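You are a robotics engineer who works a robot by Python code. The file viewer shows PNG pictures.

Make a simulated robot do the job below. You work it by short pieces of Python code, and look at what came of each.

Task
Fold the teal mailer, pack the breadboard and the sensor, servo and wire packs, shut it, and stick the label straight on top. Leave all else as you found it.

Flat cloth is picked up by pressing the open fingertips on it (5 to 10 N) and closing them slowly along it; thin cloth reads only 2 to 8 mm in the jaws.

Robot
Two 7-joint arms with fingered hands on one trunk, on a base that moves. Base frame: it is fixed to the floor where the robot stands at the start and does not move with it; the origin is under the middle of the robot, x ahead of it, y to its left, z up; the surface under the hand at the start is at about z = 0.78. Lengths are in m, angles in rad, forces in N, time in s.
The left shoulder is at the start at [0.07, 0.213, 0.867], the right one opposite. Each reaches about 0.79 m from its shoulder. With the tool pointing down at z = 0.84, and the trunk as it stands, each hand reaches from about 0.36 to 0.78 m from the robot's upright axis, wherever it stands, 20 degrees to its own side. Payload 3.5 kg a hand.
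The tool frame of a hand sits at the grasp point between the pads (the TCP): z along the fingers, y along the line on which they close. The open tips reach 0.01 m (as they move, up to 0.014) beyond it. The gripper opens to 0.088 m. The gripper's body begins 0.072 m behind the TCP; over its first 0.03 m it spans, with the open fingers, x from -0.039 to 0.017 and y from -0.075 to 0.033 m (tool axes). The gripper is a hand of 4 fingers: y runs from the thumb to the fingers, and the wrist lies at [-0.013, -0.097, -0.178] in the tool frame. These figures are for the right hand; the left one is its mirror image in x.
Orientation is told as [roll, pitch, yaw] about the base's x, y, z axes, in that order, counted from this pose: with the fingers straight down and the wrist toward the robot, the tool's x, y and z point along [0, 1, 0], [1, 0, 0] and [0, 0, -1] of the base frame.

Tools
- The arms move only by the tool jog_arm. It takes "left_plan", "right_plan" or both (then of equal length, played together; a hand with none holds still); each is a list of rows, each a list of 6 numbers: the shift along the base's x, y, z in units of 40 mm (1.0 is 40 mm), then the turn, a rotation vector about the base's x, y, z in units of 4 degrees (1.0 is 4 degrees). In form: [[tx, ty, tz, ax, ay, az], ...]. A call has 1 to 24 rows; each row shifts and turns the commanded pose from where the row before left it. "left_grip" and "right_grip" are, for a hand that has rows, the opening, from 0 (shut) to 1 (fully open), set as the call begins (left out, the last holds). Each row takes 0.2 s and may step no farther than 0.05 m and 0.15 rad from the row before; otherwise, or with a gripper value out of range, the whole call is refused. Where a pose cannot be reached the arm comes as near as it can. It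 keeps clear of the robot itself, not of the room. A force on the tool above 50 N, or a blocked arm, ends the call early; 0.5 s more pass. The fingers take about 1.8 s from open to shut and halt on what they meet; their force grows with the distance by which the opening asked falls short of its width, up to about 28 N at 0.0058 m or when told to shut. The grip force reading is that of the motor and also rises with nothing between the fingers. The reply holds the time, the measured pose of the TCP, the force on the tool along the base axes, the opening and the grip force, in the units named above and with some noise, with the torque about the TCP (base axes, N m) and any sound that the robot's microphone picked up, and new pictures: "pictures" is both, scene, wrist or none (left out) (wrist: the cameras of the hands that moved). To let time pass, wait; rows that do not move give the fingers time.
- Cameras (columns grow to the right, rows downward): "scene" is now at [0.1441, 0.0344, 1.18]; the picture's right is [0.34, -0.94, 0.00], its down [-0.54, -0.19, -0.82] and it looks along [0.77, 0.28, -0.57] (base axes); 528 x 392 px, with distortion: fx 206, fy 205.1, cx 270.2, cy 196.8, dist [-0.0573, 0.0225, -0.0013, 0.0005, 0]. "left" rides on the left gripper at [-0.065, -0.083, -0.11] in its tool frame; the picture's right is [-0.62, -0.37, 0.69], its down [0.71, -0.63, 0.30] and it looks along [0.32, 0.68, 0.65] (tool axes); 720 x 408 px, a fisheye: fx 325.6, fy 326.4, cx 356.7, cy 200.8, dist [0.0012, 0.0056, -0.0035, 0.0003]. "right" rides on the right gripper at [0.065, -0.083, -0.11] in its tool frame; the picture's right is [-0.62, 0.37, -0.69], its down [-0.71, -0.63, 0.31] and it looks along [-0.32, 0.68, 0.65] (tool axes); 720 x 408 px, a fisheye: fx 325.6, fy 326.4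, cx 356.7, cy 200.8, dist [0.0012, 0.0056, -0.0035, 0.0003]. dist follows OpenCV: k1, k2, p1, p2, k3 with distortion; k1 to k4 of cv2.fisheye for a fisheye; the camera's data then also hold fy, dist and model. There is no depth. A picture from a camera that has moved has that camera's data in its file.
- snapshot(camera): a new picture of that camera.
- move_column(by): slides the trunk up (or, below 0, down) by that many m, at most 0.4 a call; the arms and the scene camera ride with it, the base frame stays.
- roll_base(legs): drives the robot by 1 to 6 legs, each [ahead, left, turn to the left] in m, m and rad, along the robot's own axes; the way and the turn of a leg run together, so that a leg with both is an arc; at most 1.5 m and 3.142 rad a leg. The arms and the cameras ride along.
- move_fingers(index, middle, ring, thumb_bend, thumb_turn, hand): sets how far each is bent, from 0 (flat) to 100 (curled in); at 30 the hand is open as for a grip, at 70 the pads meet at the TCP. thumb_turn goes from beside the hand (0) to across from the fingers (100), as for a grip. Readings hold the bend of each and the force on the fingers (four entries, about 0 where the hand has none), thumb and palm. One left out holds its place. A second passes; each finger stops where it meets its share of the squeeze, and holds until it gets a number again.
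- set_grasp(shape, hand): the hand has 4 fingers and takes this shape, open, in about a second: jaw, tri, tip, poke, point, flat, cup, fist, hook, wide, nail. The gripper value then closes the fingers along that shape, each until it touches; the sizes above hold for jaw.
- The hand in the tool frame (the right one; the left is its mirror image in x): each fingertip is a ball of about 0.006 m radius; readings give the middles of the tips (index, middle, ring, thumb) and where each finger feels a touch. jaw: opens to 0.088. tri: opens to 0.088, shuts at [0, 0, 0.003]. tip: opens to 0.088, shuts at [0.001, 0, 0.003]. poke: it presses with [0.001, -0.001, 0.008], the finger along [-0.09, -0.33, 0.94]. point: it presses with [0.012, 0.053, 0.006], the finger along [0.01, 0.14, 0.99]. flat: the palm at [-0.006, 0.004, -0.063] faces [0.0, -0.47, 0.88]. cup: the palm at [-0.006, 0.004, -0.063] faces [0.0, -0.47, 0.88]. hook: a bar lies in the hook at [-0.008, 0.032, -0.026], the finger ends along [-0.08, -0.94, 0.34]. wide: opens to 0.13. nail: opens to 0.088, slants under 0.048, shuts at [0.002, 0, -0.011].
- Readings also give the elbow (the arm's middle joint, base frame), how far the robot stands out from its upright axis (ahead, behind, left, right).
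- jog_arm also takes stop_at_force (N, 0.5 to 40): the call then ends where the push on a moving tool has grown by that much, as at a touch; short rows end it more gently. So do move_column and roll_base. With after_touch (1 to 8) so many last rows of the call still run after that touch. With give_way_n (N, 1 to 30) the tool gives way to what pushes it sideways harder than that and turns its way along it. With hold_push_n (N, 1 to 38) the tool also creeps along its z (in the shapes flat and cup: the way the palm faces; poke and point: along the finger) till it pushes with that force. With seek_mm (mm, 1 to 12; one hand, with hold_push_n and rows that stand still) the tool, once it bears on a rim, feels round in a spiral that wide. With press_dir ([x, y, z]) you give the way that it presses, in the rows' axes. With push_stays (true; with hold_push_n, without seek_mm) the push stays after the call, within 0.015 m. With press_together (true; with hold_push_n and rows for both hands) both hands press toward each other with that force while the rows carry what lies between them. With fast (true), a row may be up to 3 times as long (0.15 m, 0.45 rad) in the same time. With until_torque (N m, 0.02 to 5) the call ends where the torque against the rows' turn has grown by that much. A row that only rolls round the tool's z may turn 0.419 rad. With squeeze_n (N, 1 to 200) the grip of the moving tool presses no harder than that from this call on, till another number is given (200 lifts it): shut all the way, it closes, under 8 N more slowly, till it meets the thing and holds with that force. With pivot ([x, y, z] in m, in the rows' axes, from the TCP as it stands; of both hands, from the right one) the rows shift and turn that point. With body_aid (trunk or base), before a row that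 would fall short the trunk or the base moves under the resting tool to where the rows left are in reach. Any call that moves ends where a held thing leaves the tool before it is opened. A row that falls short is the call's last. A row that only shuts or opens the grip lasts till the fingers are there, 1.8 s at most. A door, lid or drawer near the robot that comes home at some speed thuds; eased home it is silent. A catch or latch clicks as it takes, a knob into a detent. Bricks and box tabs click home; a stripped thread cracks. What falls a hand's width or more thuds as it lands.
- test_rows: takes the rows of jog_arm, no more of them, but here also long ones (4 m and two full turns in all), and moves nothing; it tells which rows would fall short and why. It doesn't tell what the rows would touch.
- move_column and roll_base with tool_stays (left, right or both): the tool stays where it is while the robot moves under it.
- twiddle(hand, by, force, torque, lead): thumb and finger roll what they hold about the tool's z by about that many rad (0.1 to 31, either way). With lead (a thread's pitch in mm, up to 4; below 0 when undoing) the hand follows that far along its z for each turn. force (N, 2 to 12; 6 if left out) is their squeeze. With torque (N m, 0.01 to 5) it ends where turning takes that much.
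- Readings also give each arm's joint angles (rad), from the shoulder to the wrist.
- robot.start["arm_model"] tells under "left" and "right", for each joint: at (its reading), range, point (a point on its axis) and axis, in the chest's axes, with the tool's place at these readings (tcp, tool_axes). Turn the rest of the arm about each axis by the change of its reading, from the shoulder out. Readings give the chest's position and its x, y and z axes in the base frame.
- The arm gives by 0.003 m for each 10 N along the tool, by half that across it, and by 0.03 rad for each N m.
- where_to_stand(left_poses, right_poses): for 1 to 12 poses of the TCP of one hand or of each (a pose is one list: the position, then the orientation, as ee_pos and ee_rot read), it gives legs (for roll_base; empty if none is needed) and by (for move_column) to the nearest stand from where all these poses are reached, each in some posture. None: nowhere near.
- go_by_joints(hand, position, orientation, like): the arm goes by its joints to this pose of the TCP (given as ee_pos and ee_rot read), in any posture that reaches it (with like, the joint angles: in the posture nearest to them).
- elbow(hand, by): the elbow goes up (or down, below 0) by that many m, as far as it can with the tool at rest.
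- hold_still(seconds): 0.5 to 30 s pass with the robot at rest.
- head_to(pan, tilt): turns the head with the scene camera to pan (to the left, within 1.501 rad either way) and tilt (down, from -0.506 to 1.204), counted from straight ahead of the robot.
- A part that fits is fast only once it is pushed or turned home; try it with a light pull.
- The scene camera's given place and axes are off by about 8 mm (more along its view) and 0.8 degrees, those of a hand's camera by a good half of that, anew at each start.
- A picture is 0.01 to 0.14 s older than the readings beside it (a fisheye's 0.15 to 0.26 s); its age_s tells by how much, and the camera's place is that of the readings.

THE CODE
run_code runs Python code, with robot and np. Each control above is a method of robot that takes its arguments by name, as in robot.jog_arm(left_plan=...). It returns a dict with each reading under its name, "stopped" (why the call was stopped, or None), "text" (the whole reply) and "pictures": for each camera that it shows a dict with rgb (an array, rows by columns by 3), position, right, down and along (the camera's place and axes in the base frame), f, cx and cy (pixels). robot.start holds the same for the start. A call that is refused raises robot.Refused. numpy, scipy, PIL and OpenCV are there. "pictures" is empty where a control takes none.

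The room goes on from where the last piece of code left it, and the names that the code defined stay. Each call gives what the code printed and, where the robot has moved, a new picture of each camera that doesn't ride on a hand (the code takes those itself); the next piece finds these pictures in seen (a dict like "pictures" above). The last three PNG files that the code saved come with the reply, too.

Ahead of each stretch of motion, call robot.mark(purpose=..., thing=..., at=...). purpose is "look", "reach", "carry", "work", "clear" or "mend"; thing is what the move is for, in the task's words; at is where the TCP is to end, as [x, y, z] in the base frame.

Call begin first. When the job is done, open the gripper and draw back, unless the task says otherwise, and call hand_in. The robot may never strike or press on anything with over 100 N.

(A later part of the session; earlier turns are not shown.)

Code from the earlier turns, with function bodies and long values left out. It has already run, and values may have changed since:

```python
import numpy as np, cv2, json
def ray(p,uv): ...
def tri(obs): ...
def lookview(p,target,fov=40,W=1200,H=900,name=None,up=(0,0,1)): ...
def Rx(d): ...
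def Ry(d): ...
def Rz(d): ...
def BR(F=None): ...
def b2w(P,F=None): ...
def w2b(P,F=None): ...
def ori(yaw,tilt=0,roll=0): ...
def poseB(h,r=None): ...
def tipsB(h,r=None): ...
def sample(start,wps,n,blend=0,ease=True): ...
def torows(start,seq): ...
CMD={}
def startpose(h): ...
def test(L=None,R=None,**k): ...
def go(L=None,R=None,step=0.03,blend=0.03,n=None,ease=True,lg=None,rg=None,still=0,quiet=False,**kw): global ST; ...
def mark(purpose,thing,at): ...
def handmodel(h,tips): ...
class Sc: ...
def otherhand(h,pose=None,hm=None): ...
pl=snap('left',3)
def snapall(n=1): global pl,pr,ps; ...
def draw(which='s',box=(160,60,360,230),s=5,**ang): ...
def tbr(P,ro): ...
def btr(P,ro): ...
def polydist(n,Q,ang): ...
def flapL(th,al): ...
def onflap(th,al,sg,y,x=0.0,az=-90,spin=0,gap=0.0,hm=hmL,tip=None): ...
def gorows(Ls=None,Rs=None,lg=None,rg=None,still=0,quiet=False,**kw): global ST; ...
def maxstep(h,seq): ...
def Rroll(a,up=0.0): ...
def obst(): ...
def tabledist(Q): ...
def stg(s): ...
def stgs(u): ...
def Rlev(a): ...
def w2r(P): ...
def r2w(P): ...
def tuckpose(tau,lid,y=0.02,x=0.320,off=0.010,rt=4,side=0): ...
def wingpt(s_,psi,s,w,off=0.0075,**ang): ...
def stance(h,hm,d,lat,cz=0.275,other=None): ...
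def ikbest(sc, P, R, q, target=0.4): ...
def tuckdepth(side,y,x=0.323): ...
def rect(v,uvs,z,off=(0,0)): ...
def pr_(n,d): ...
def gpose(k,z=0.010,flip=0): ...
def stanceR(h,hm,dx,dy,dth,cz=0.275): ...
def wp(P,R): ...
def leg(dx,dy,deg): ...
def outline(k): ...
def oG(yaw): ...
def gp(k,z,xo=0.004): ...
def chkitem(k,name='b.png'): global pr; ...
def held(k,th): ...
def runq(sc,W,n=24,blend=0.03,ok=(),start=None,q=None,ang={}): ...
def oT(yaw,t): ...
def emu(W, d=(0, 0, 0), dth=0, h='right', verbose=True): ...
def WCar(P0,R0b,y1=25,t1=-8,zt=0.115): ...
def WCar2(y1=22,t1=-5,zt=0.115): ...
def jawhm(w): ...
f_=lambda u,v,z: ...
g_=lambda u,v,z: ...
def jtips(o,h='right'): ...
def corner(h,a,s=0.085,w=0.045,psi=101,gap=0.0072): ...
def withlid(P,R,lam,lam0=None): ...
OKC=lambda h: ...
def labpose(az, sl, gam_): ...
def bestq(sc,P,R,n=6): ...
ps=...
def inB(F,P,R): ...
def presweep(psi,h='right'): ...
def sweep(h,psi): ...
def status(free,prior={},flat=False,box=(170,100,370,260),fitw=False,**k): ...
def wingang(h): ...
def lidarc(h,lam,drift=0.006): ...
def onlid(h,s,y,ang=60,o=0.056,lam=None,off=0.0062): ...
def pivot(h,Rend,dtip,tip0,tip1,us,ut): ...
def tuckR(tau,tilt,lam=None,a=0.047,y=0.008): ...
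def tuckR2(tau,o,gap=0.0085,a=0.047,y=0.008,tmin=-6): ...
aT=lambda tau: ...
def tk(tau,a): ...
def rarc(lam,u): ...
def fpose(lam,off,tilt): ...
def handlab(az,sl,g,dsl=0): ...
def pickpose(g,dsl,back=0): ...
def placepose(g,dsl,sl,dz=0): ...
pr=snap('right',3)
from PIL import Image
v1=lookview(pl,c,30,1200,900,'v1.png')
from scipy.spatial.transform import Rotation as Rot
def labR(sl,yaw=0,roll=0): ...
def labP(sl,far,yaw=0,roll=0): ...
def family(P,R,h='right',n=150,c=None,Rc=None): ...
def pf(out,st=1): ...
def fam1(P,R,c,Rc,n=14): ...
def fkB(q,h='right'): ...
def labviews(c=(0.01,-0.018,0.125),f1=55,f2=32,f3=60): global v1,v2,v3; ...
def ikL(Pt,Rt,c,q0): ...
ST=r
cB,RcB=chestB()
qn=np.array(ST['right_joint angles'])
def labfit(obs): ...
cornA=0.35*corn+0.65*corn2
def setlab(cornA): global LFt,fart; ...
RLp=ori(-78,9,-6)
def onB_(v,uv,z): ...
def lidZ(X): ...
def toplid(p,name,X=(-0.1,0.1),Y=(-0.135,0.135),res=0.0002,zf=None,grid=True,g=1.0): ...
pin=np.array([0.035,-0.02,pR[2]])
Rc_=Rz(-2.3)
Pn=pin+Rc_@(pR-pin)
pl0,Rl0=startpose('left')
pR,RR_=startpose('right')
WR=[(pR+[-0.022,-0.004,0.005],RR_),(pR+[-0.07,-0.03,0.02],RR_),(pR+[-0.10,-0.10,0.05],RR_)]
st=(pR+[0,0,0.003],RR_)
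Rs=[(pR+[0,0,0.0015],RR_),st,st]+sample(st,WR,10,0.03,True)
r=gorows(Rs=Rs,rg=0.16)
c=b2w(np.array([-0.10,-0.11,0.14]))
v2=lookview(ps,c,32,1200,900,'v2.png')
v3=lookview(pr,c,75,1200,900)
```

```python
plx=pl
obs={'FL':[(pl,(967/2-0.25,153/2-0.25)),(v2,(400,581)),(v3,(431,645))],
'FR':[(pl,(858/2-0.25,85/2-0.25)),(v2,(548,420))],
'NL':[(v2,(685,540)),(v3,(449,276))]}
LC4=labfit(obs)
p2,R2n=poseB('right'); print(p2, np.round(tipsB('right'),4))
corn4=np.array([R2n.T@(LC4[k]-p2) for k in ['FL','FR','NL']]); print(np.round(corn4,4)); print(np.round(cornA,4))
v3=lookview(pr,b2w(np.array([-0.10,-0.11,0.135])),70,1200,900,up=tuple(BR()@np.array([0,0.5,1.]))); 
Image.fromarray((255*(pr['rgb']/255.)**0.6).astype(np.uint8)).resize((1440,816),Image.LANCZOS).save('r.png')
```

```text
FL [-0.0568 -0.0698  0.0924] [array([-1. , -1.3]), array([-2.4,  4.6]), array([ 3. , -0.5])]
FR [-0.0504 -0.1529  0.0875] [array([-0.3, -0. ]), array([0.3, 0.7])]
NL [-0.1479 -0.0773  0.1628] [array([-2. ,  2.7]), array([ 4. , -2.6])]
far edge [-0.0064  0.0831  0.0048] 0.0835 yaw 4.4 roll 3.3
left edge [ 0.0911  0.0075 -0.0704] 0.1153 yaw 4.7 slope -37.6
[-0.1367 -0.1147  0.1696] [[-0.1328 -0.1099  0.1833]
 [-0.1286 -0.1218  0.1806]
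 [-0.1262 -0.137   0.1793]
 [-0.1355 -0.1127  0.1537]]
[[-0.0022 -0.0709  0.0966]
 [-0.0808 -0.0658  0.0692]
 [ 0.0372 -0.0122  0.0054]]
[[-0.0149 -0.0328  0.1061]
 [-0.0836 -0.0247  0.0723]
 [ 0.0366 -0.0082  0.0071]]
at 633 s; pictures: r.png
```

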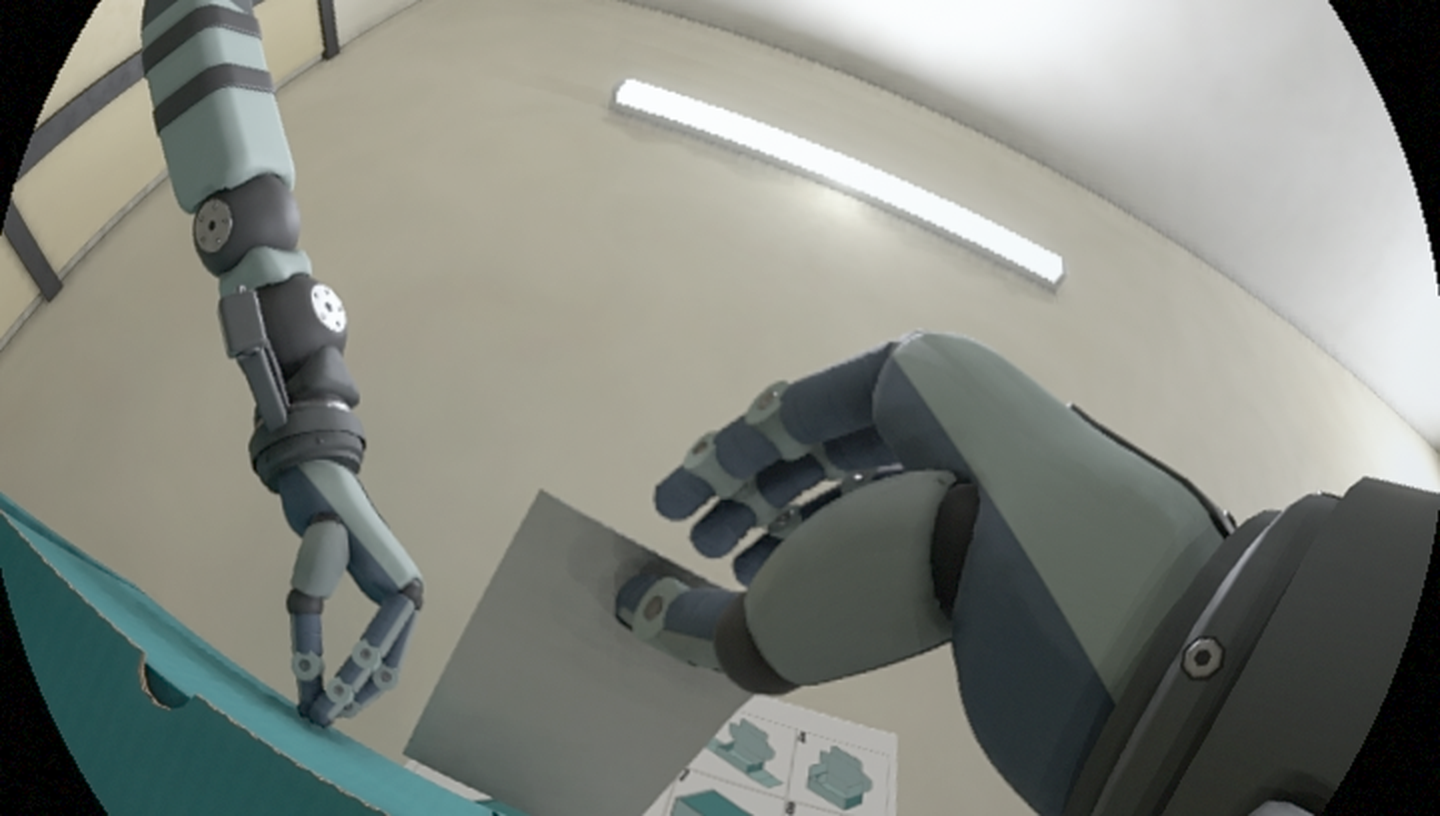

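```python
corn4[1]=corn4[0]+(corn4[1]-corn4[0])*0.0764/np.linalg.norm(corn4[1]-corn4[0])
setlab(corn4)
Ph,Rh=labP(39,(0.059,-0.018,0.0795+0.010))
print(np.round(Ph,4),np.round(Ph+corn4@Rh.T,4),np.round(np.degrees(Rot.from_matrix(Rh@R2n.T).as_rotvec()),1))
pR,RR_=startpose('right'); pl0,Rl0=poseB('left')
WR=[(pR+[0.02,0.03,0.018],RR_),(Ph+[-0.01,0,0.006],Rh),(Ph,Rh)]
WL=[(pl0+[0,0.003,0.022],RLp),(np.array([0.05,0.05,0.122]),RLp),(np.array([0.05,0.062,0.122]),RLp)]
test(L=WL,R=WR,n=14)
hmRo=handmodel('right',ST['right_fingertips'])
sc=Sc('right',hmRo,otherhand('left',(WL[-1][0],RLp))); runq(sc,WR,10)
thumbT=np.array(ST['right_fingertips'][3])
for ds in (0,5,10,15):
    Rl=Ry(ds)@Rh
    for zt in (0.104,0.100,0.096):
        P=np.array([-0.040,-0.018,zt])-Rl@thumbT
        o=sc.ev(P,Rl,qn,{}); D=[x for x in o if isinstance(x,dict)][0]
        bb=fam1(P,Rl,cB,RcB,7)
        print(ds,zt,np.round(P,3),sc.worst(D,2),None if bb is None else round(bb[0],2))
```

```text
[-0.0222 -0.0174  0.1709] [[ 0.0581  0.0202  0.0902]
 [ 0.0599 -0.0562  0.0888]
 [-0.0316  0.0202  0.1628]] [-2.3  1.3 -3. ]
14 rows: every row is in reach
left fingertips at the last pose, as now bent (base frame): [[0.584, 0.453, 0.9], [0.594, 0.462, 0.899], [0.607, 0.468, 0.9], [0.586, 0.46, 0.9]]
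right fingertips at the last pose, as now bent (base frame): [[0.551, 0.363, 0.966], [0.559, 0.352, 0.965], [0.567, 0.34, 0.964], [0.55, 0.358, 0.938]]
[]
jm 0.12 err 0.0 [ 2.85  2.45 -0.09  2.26 -0.28 -0.21 -2.37]
0 0.104 [-0.041 -0.019  0.12 ] [(8.1, 'front', 'thumb'), (11.3, 'lid', 'thumb')] 0.17
0 0.1 [-0.041 -0.019  0.116] [(4.2, 'front', 'thumb'), (7.3, 'lid', 'thumb')] 0.17
0 0.096 [-0.041 -0.019  0.112] [(0.4, 'front', 'thumb'), (3.3, 'lid', 'thumb')] 0.17
5 0.104 [-0.04  -0.019  0.12 ] [(12.3, 'front', 'thumb'), (13.0, 'lid', 'thumb')] 0.2
5 0.1 [-0.04  -0.019  0.116] [(8.4, 'front', 'thumb'), (9.0, 'lid', 'thumb')] 0.2
5 0.096 [-0.04  -0.019  0.112] [(4.5, 'front', 'thumb'), (5.0, 'lid', 'thumb')] 0.19
10 0.104 [-0.038 -0.019  0.12 ] [(14.7, 'lid', 'thumb'), (16.4, 'front', 'thumb')] 0.22
10 0.1 [-0.038 -0.019  0.116] [(10.7, 'lid', 'thumb'), (12.5, 'front', 'thumb')] 0.22
10 0.096 [-0.038 -0.019  0.112] [(6.7, 'lid', 'thumb'), (8.6, 'front', 'thumb')] 0.21
15 0.104 [-0.037 -0.019  0.12 ] [(16.5, 'lid', 'thumb'), (20.0, 'front', 'thumb')] 0.18
15 0.1 [-0.037 -0.019  0.116] [(12.5, 'lid', 'thumb'), (16.0, 'front', 'thumb')] 0.2
15 0.096 [-0.037 -0.019  0.112] [(8.5, 'lid', 'thumb'), (12.1, 'front', 'thumb')] 0.21
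at 633 s; pictures: scene
```

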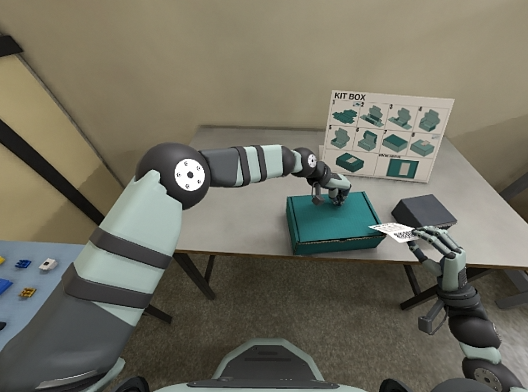

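```python
CMD.pop('left',None)
mark('mend','label',Ph)
Ls=sample(startpose('left'),WL,8,0.02,True); Ls=Ls+[Ls[-1]]*7
Rs=sample(startpose('right'),WR,14,0.03,True); Rs=Rs+[Rs[-1]]
r=gorows(Ls=Ls,Rs=Rs)
snapall(3)
labviews((0.015,-0.018,0.11),75,30,70)
```

```text
t=636.1 stopped=None
  left [0.0502 0.0624 0.1206] [-77.9   8.9  -5.7] F [ 0.1 -0.2  0.6] w 0.0001 ff [0.0, 0.0, 0.1, 0.0, 0.0, 0.0] elb [-0.12  0.39  0.41]
  right [-0.0218 -0.0172  0.1701] [-27.1  80.3  47.4] F [-0.1 -0.2  0.1] w 0.0152 ff [0.0, 0.0, 0.0, 0.0, 0.5, 0.1] elb [-0.46 -0.19  0.07]
  >> right_touch: [-, -, -, [0.0001, -0.0101, 0.0056]]
  >> left joints allow a turn about the tool's z of: [0.873, -1.222]
  >> right joints allow a turn about the tool's z of: [0.873, -1.222]
at 640 s; pictures: scene, v1.png, v2.png, v3.png
```

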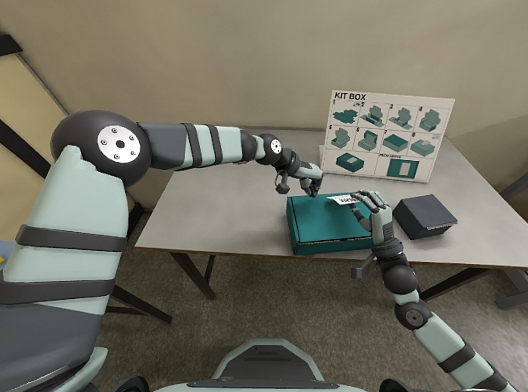

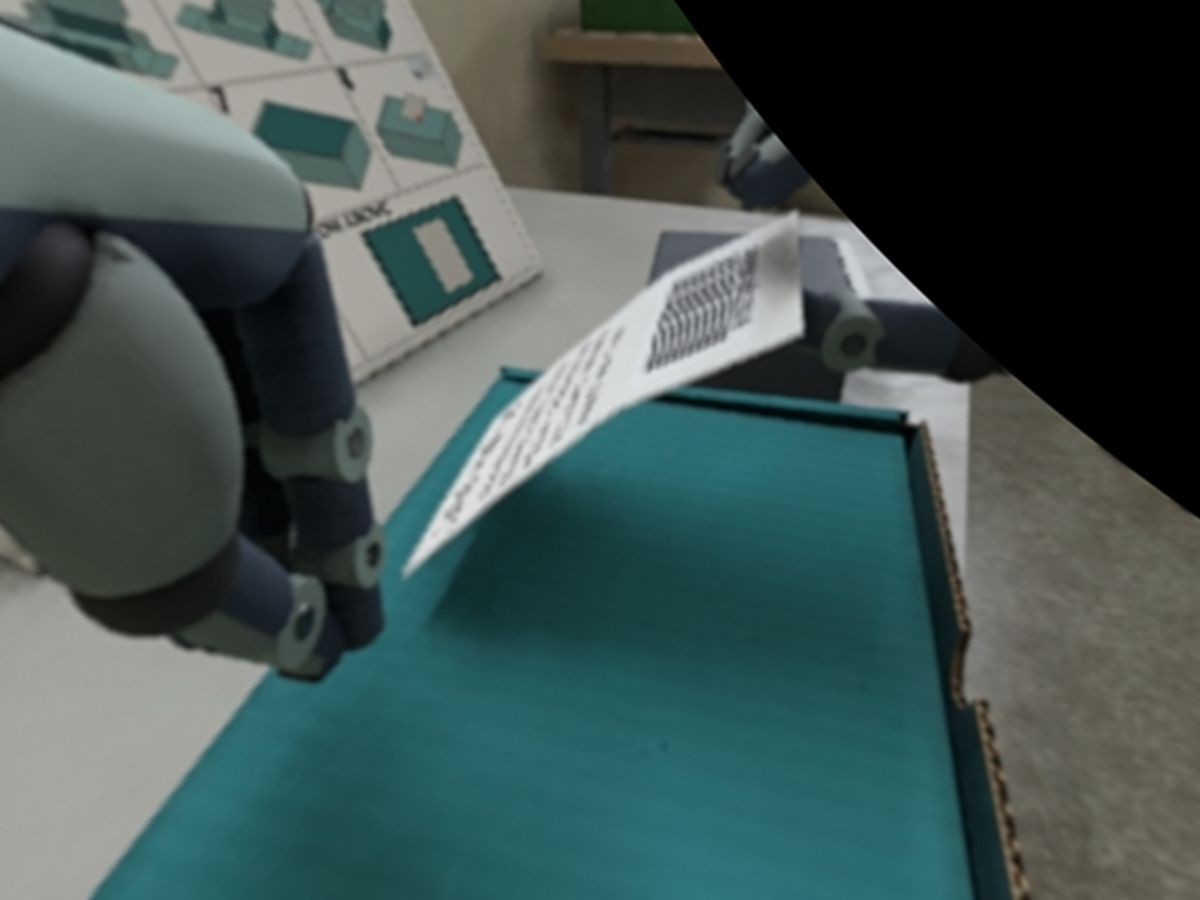

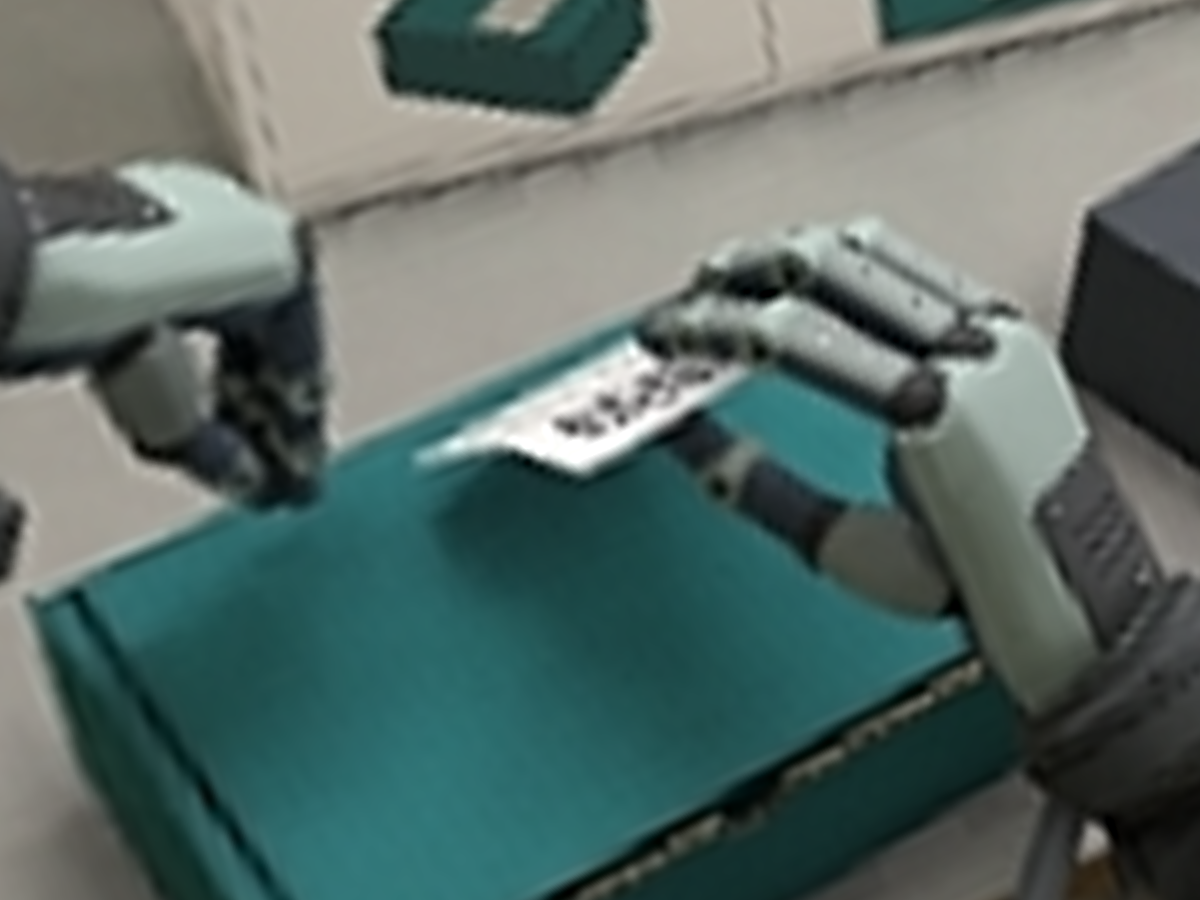

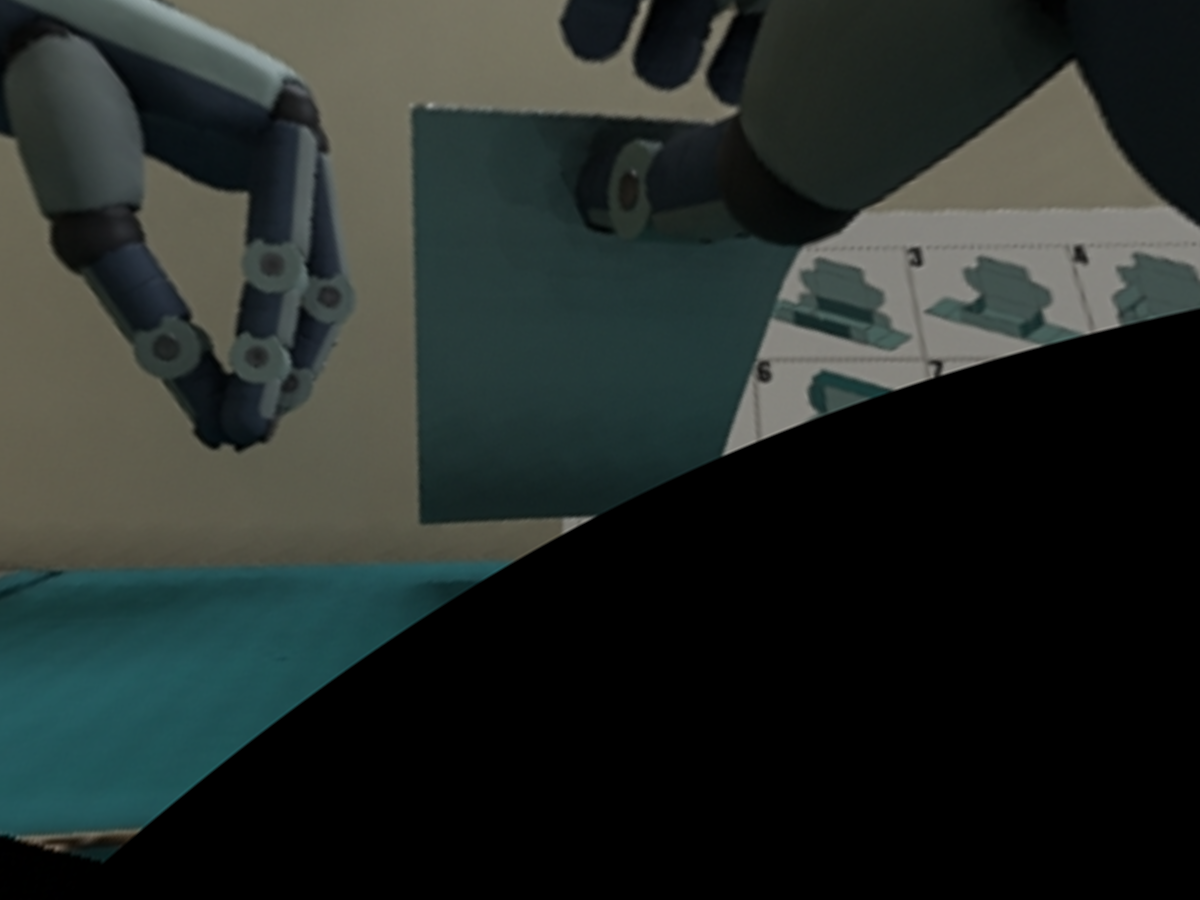

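```python
snapall(3); labviews((0.015,-0.018,0.11),75,30,70)
def pt(o):
    out=tri(o); return w2b(out[0]),out[1]
FL,e1=pt([(v1,(402,577)),(v2,(412,460)),(v3,(421,523))]); NL,e2=pt([(v1,(804,335)),(v2,(580,475)),(v3,(413,106))])
print(FL,e1);print(NL,e2); d=FL-NL; print(np.linalg.norm(d),np.degrees(np.arctan2(d[1],d[0])))
def onsphere(v,uv,c,rad):
    o=w2b(v['position']); dd=BR().T@np.ravel(ray(v,uv)); dd/=np.linalg.norm(dd)
    b=dd@(o-c); D=b*b-((o-c)@(o-c)-rad*rad); return o+dd*(-b+np.sqrt(D))
FR=onsphere(v1,(497,417),FL,0.0764); NR=onsphere(v1,(798,211),NL,0.0764)
print('FR',FR,'NR',NR)
for A,B_2 in ((FL,FR),(NL,NR)):
    e=A-B_2; print('yaw',np.degrees(np.arctan2(-e[0],e[1])),'roll',np.degrees(np.arcsin(e[2]/0.0764)))
print('right edge yaw',np.degrees(np.arctan2(FR[1]-NR[1],FR[0]-NR[0])))
v4=lookview(pl,b2w(np.array([0.05,-0.02,0.095])),30,1200,900,'v3.png')
print('box',[np.round(onB_(v1,u,z),4) for u,z in [((92,897),0.079),((270,670),0.079),((502,370),0.079),((973,897),0.074),((905,440),0.074)]])
```

```text
[0.0561 0.0195 0.0911] [array([ 1. , -3.6]), array([-4.8,  4.1]), array([ 3.9, -0.4])]
[-0.0305  0.0191  0.1633] [array([-1.5, -0.4]), array([0.5, 1.1]), array([-0.1, -1.1])]
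0.11273258243792243 0.25298127136142523
FR [ 0.0588 -0.0568  0.0926] NR [-0.0279 -0.0572  0.1646]
yaw 2.031607925129637 roll -1.1862447589935812
yaw 1.9253142226521422 roll -0.9693774122988122
right edge yaw 0.25939697502353887
box [array([0.0795, 0.0992, 0.079 ]), array([0.079 , 0.0455, 0.079 ]), array([ 0.0788, -0.1158,  0.079 ]), array([-0.0737,  0.0602,  0.074 ]), array([-0.0762, -0.1053,  0.074 ])]
at 646 s; pictures: v1.png, v2.png, v3.png
```

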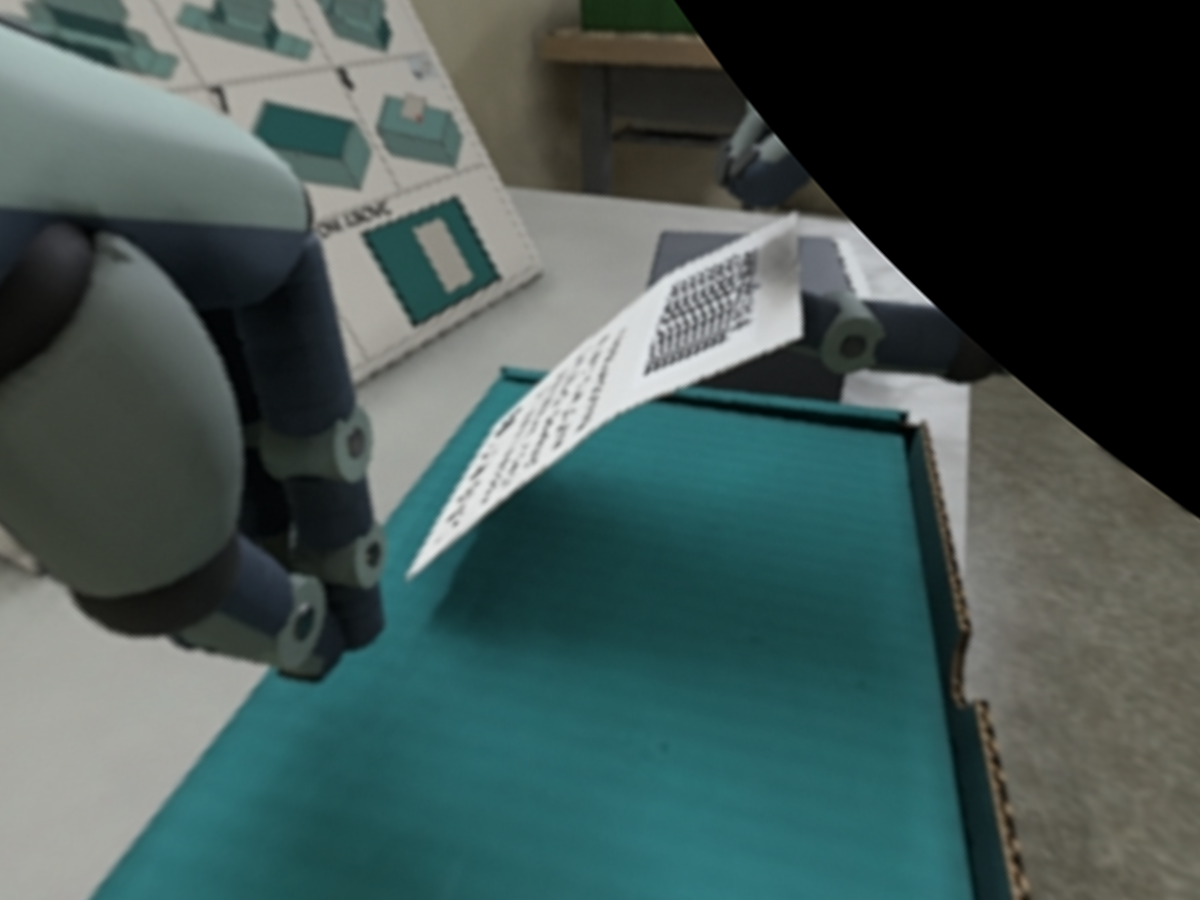

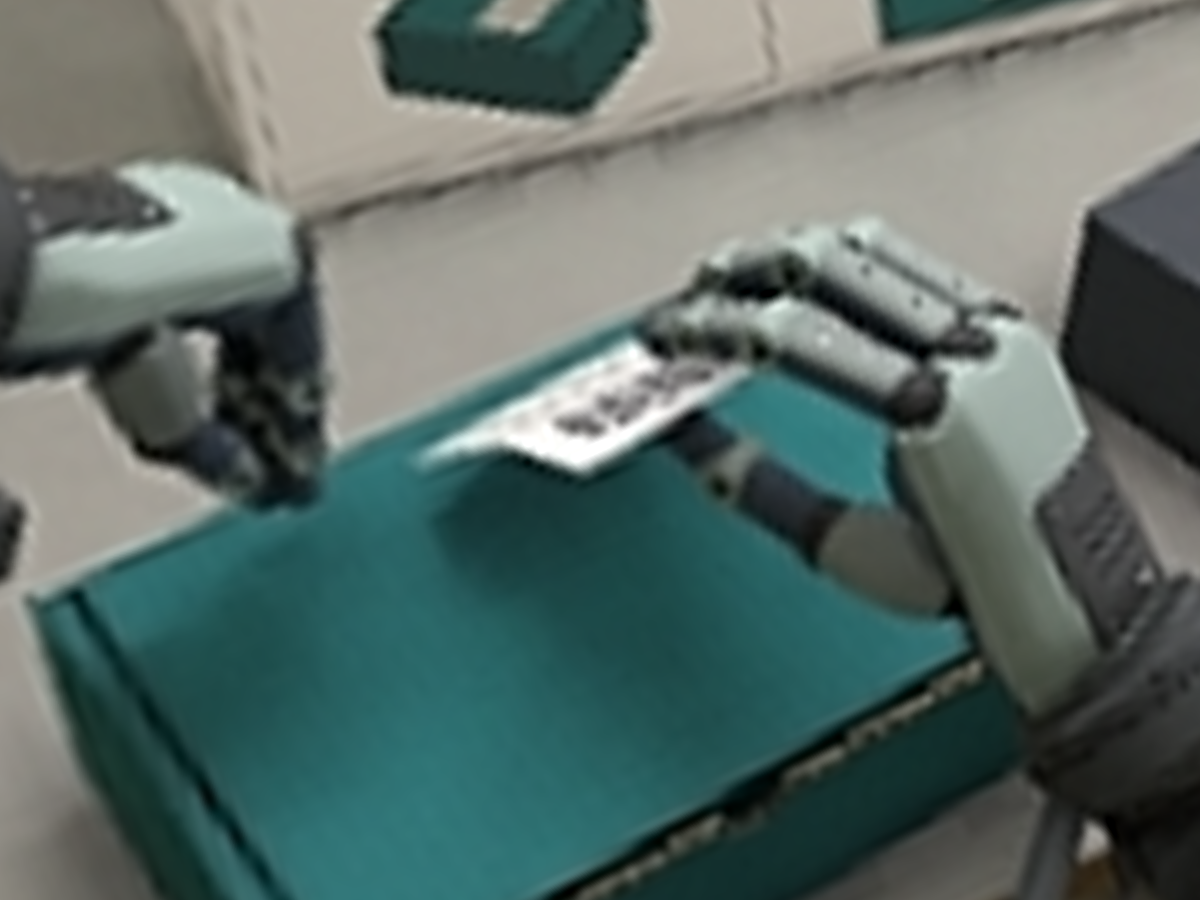

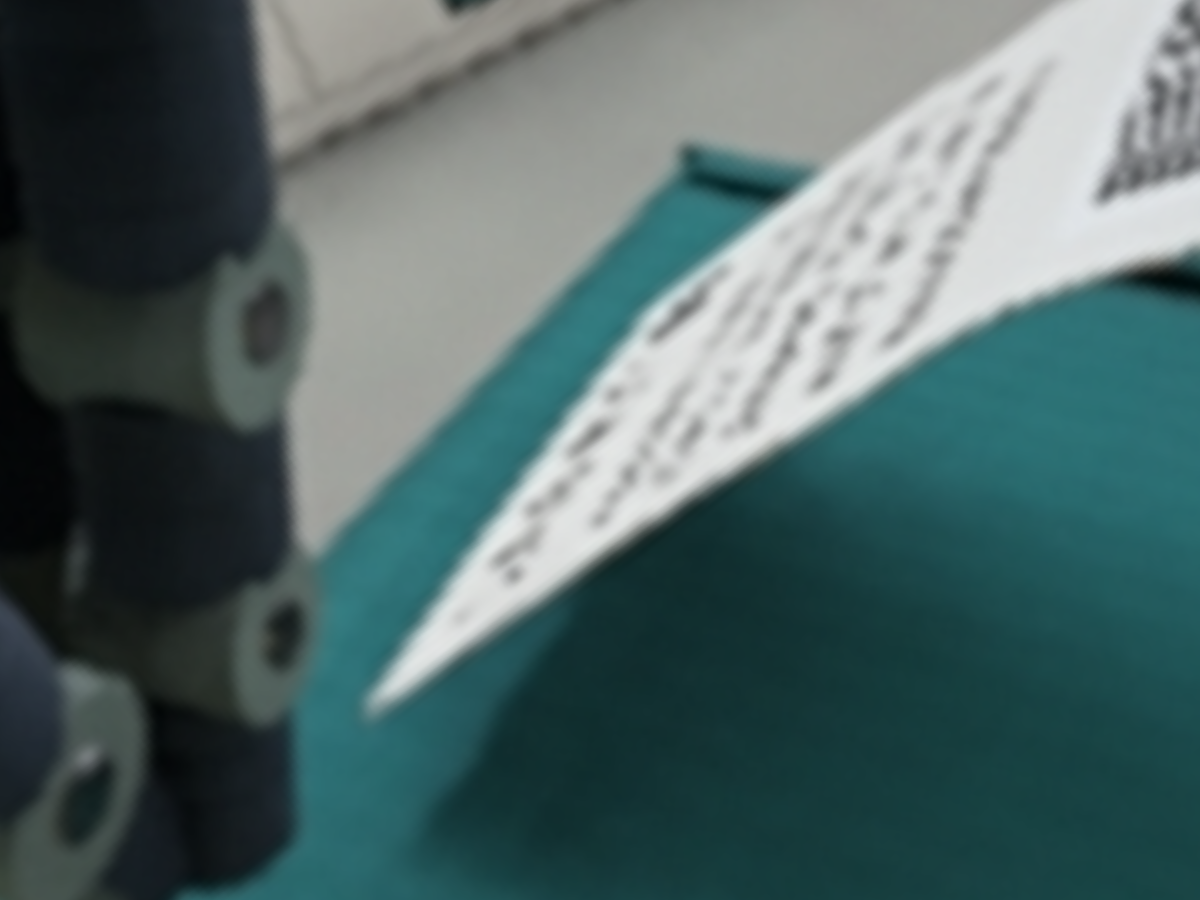

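```python
pR,RR_=startpose('right'); pm,Rm=poseB('right')
thumbT=np.array([-0.0005,-0.0157,0.003])
T0=pR+RR_@thumbT; F0=(FL+FR)/2+(pR-pm); print(T0,F0,T0-F0)
Rc_=Rx(1.0)@Rz(-2.1); F1=np.array([0.059,-0.0185,0.0785]); R1_=Rc_@RR_; rel0=Rc_@(T0-F0); print(rel0)
def tp(rel_,ds):
    R=Ry(ds)@R1_; return (F1+rel_-R@thumbT,R)
a0=np.degrees(np.arctan2(rel0[2],-rel0[0])); r0=np.hypot(rel0[0],rel0[2]); print(a0,r0)
Rs=[tp(rel0+[0,0,0.009],0),tp(rel0+[0,0,0.004],0),tp(rel0,0)]
for u in np.linspace(0,1,10)[1:]:
    an=np.radians(a0+(12.2-a0)*u); rr=r0+(0.1017-r0)*min(1,u*1.6)
    Rs.append(tp(np.array([-rr*np.cos(an),rel0[1],rr*np.sin(an)]),6*u))
print([np.round(p,4).tolist() for p,_ in Rs])
sl_=startpose('left')
Ls=[sl_]*7+sample(sl_,[(np.array([0.044,0.02,0.121]),RLp),(np.array([0.038,-0.018,0.108]),RLp)],7,0.02,True)
Rs=Rs+[Rs[-1]]*2
t=robot.test_rows(left_plan=torows(sl_,Ls),right_plan=torows((pR,RR_),Rs)); print(t['text'].split('\n')[0])
o=sc.ev(*Rs[-1],qn,{}); print(sc.worst([x for x in o if isinstance(x,dict)][0],3))
if 'every row' in t['text']:
    mark('carry','label',Rs[-1][0])
    r=gorows(Ls=Ls,Rs=Rs)
    snapall(3)
    labviews((0.0,-0.018,0.09),80,24,60)
    _=toplid(pl,'v3.png',X=(-0.1,0.1),Y=(-0.13,0.07),res=0.0002)
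```

```text
[-0.0215 -0.0156  0.155 ] [ 0.057  -0.0189  0.0927] [-0.0785  0.0033  0.0624]
[-0.0783  0.0051  0.0625]
38.56786029702225 0.10019833198142857
[[-0.0201, -0.0155, 0.1658], [-0.0201, -0.0155, 0.1608], [-0.0201, -0.0155, 0.1568], [-0.0232, -0.0155, 0.1529], [-0.0261, -0.0155, 0.1488], [-0.0289, -0.0155, 0.1445], [-0.0314, -0.0155, 0.1401], [-0.0336, -0.0155, 0.1355], [-0.0356, -0.0155, 0.1308], [-0.0372, -0.0155, 0.1259], [-0.0385, -0.0155, 0.1209], [-0.0395, -0.0155, 0.1158]]
every row is in reach
[(9.1, 'front', 'thumb'), (9.2, 'lid', 'thumb'), (11.9, 'tuck', 'thumb')]
t=652.5 stopped=None
  left [ 0.0383 -0.0165  0.1064] [-78.1   8.9  -5.8] F [ 0.   0.1 -0.6] w 0.0001 ff [0.0, 0.0, 0.0, 0.0, 0.0, 0.0] elb [-0.12  0.33  0.38]
  right [-0.0402 -0.0155  0.115 ] [-22.6  74.9  40.7] F [-0.1  0.6  0.5] w 0.0154 ff [0.0, 0.0, 0.1, 0.0, 0.5, 0.0] elb [-0.49 -0.18  0.07]
  >> right_touch: [-, -, -, [-0.0003, -0.0096, 0.0039]]
  >> left joints allow a turn about the tool's z of: [0.524, -0.698]
  >> right joints allow a turn about the tool's z of: [1.047, -1.222]
at 657 s; pictures: scene, v1.png, v2.png, v3.png
```

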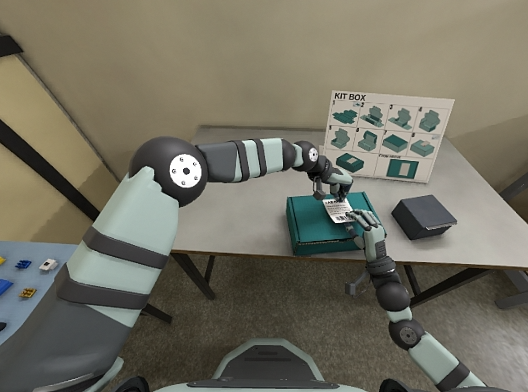

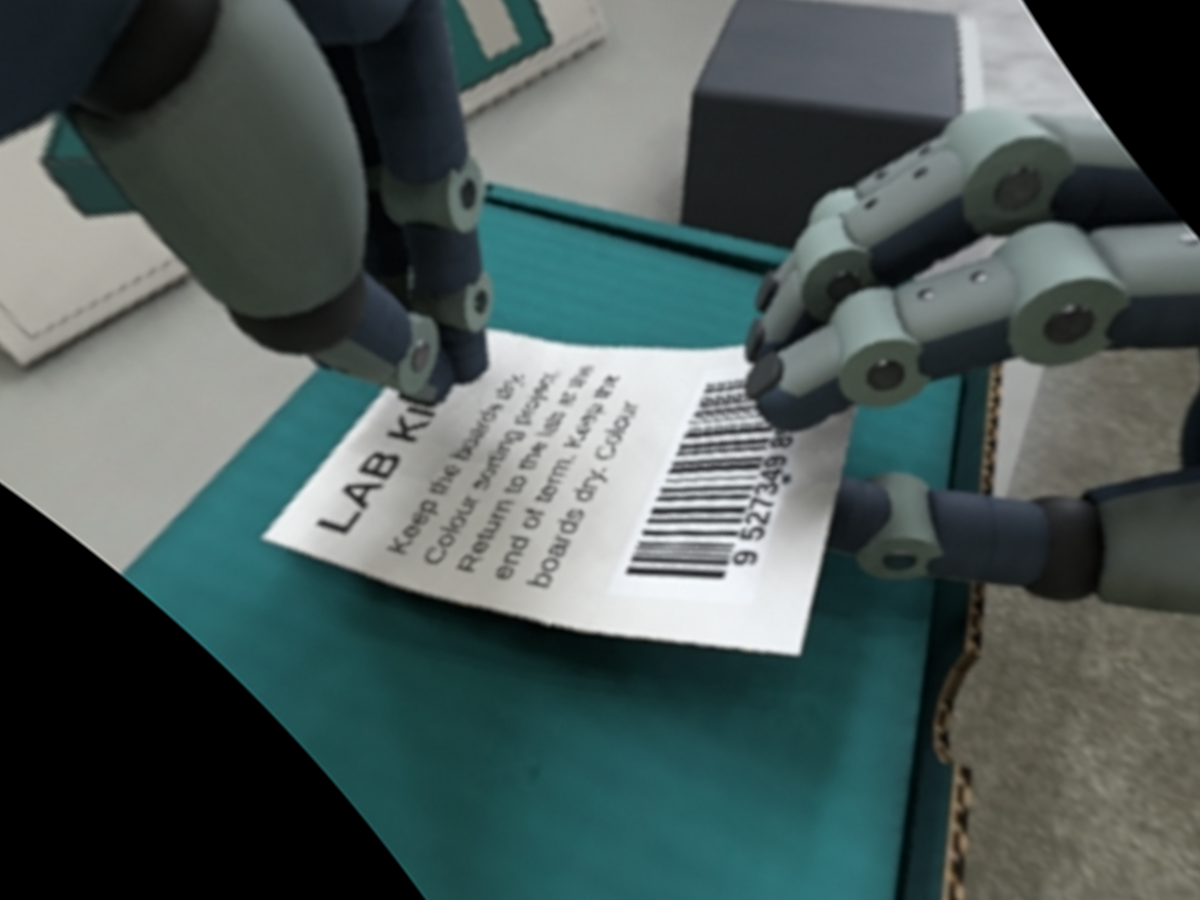

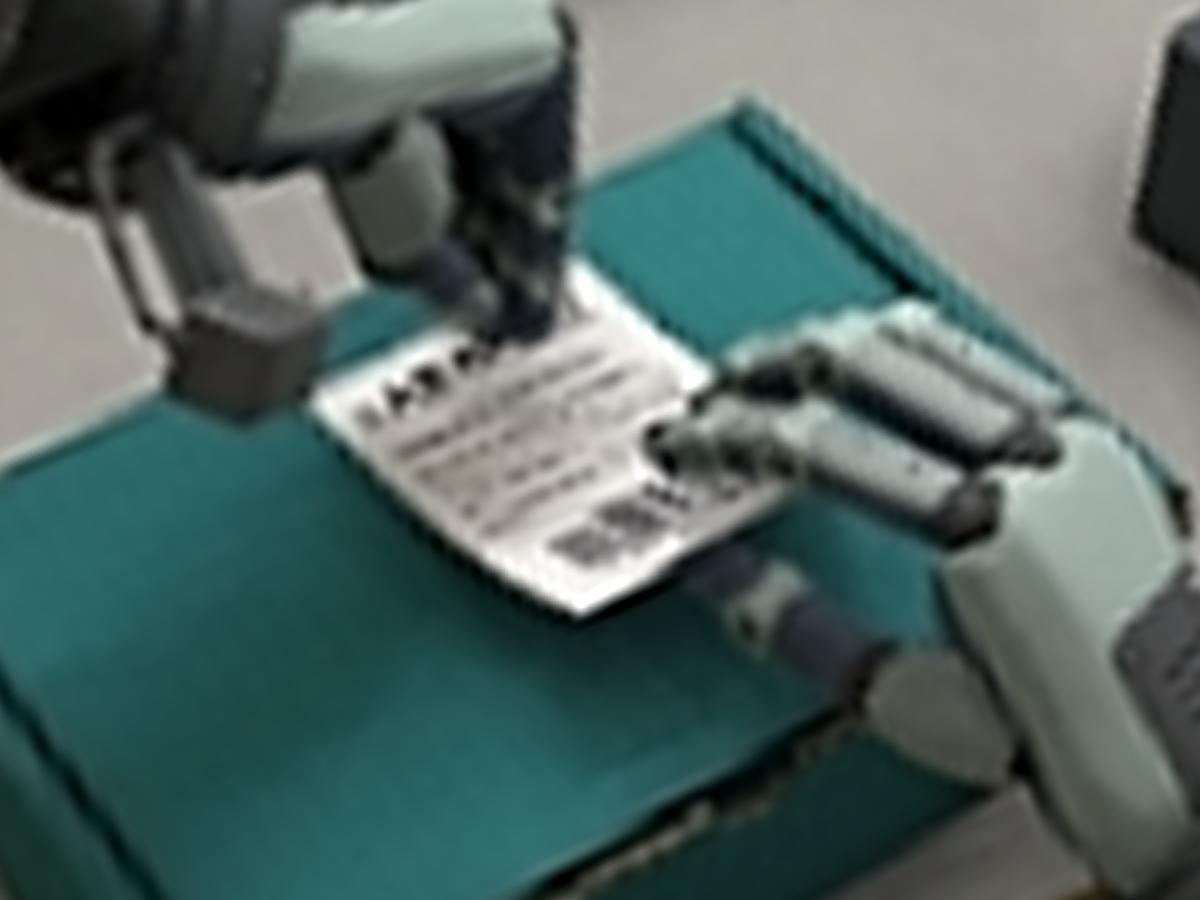

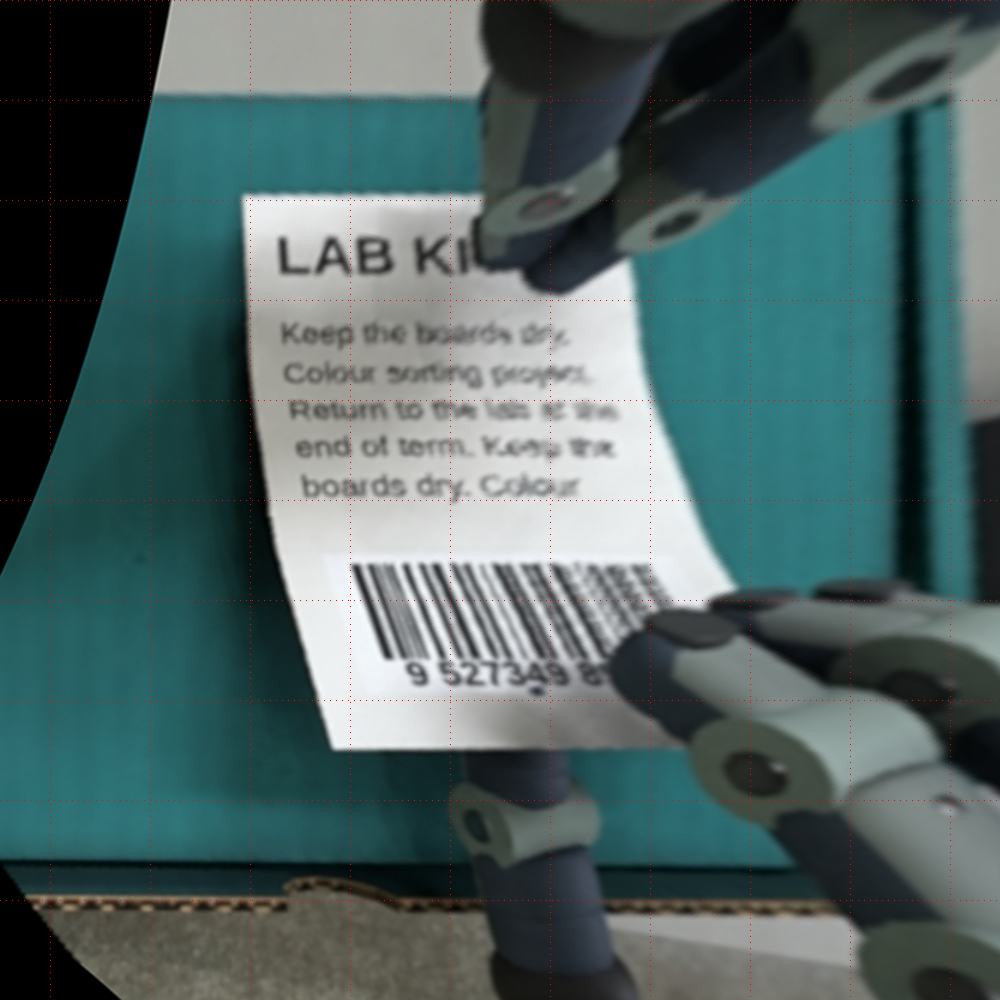

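```python
RLq=ori(-78,9,-3)
mark('work','label',(0.042,-0.018,0.088))
r=go(L=[(np.array([0.042,-0.018,0.084]),RLq)],n=7,ease=False,stop_at_force=4)
p_,R_=startpose('left'); z=p_[2]
Ls=[(p_,RLq)]*3+sample((p_,RLq),[(np.array([0.043,-0.048,z]),RLq)],4,0.0,True)
r=gorows(Ls=Ls,hold_push_n=7,press_dir=[0,0,-1])
snapall(3)
_=toplid(pl,'v3.png',X=(-0.1,0.1),Y=(-0.13,0.07),res=0.0002)
labviews((0.0,-0.018,0.09),85,24,60)
_=toplid(pl,'v3.png',X=(-0.1,0.1),Y=(-0.13,0.07),res=0.0002)
```

```text
t=659.1 stopped=stopped in row 7 (left hand): the force on the tool changed by as much as was asked; the commanded pose now lies on the row's line, as far along as the tool got
  left [ 0.0417 -0.0177  0.0876] [-78.2   8.9  -3.2] F [-0.2 -0.1  1.7] w 0.0001 ff [0.0, 0.0, 0.1, 0.1, 0.1, 0.0] elb [-0.12  0.32  0.37]
  >> right_touch: [-, -, -, [-0.0003, -0.0086, 0.0044]]
  >> left joints allow a turn about the tool's z of: [0.524, -0.524]
  >> stopped in row 7 (left hand): the force on the tool changed by as much as was asked; the commanded pose now lies on the row's line, as far along as the tool got
t=660.9 stopped=None
  left [ 0.0418 -0.0464  0.0876] [-78.2   9.2  -3. ] F [0.4 2.1 7.8] w 0.0001 ff [0.1, 0.0, 0.0, 0.0, 0.1, 0.0] elb [-0.13  0.3   0.35]
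  >> left joints allow a turn about the tool's z of: [0.349, -0.175]
at 661 s; pictures: scene, v1.png, v2.png, v3.png
```

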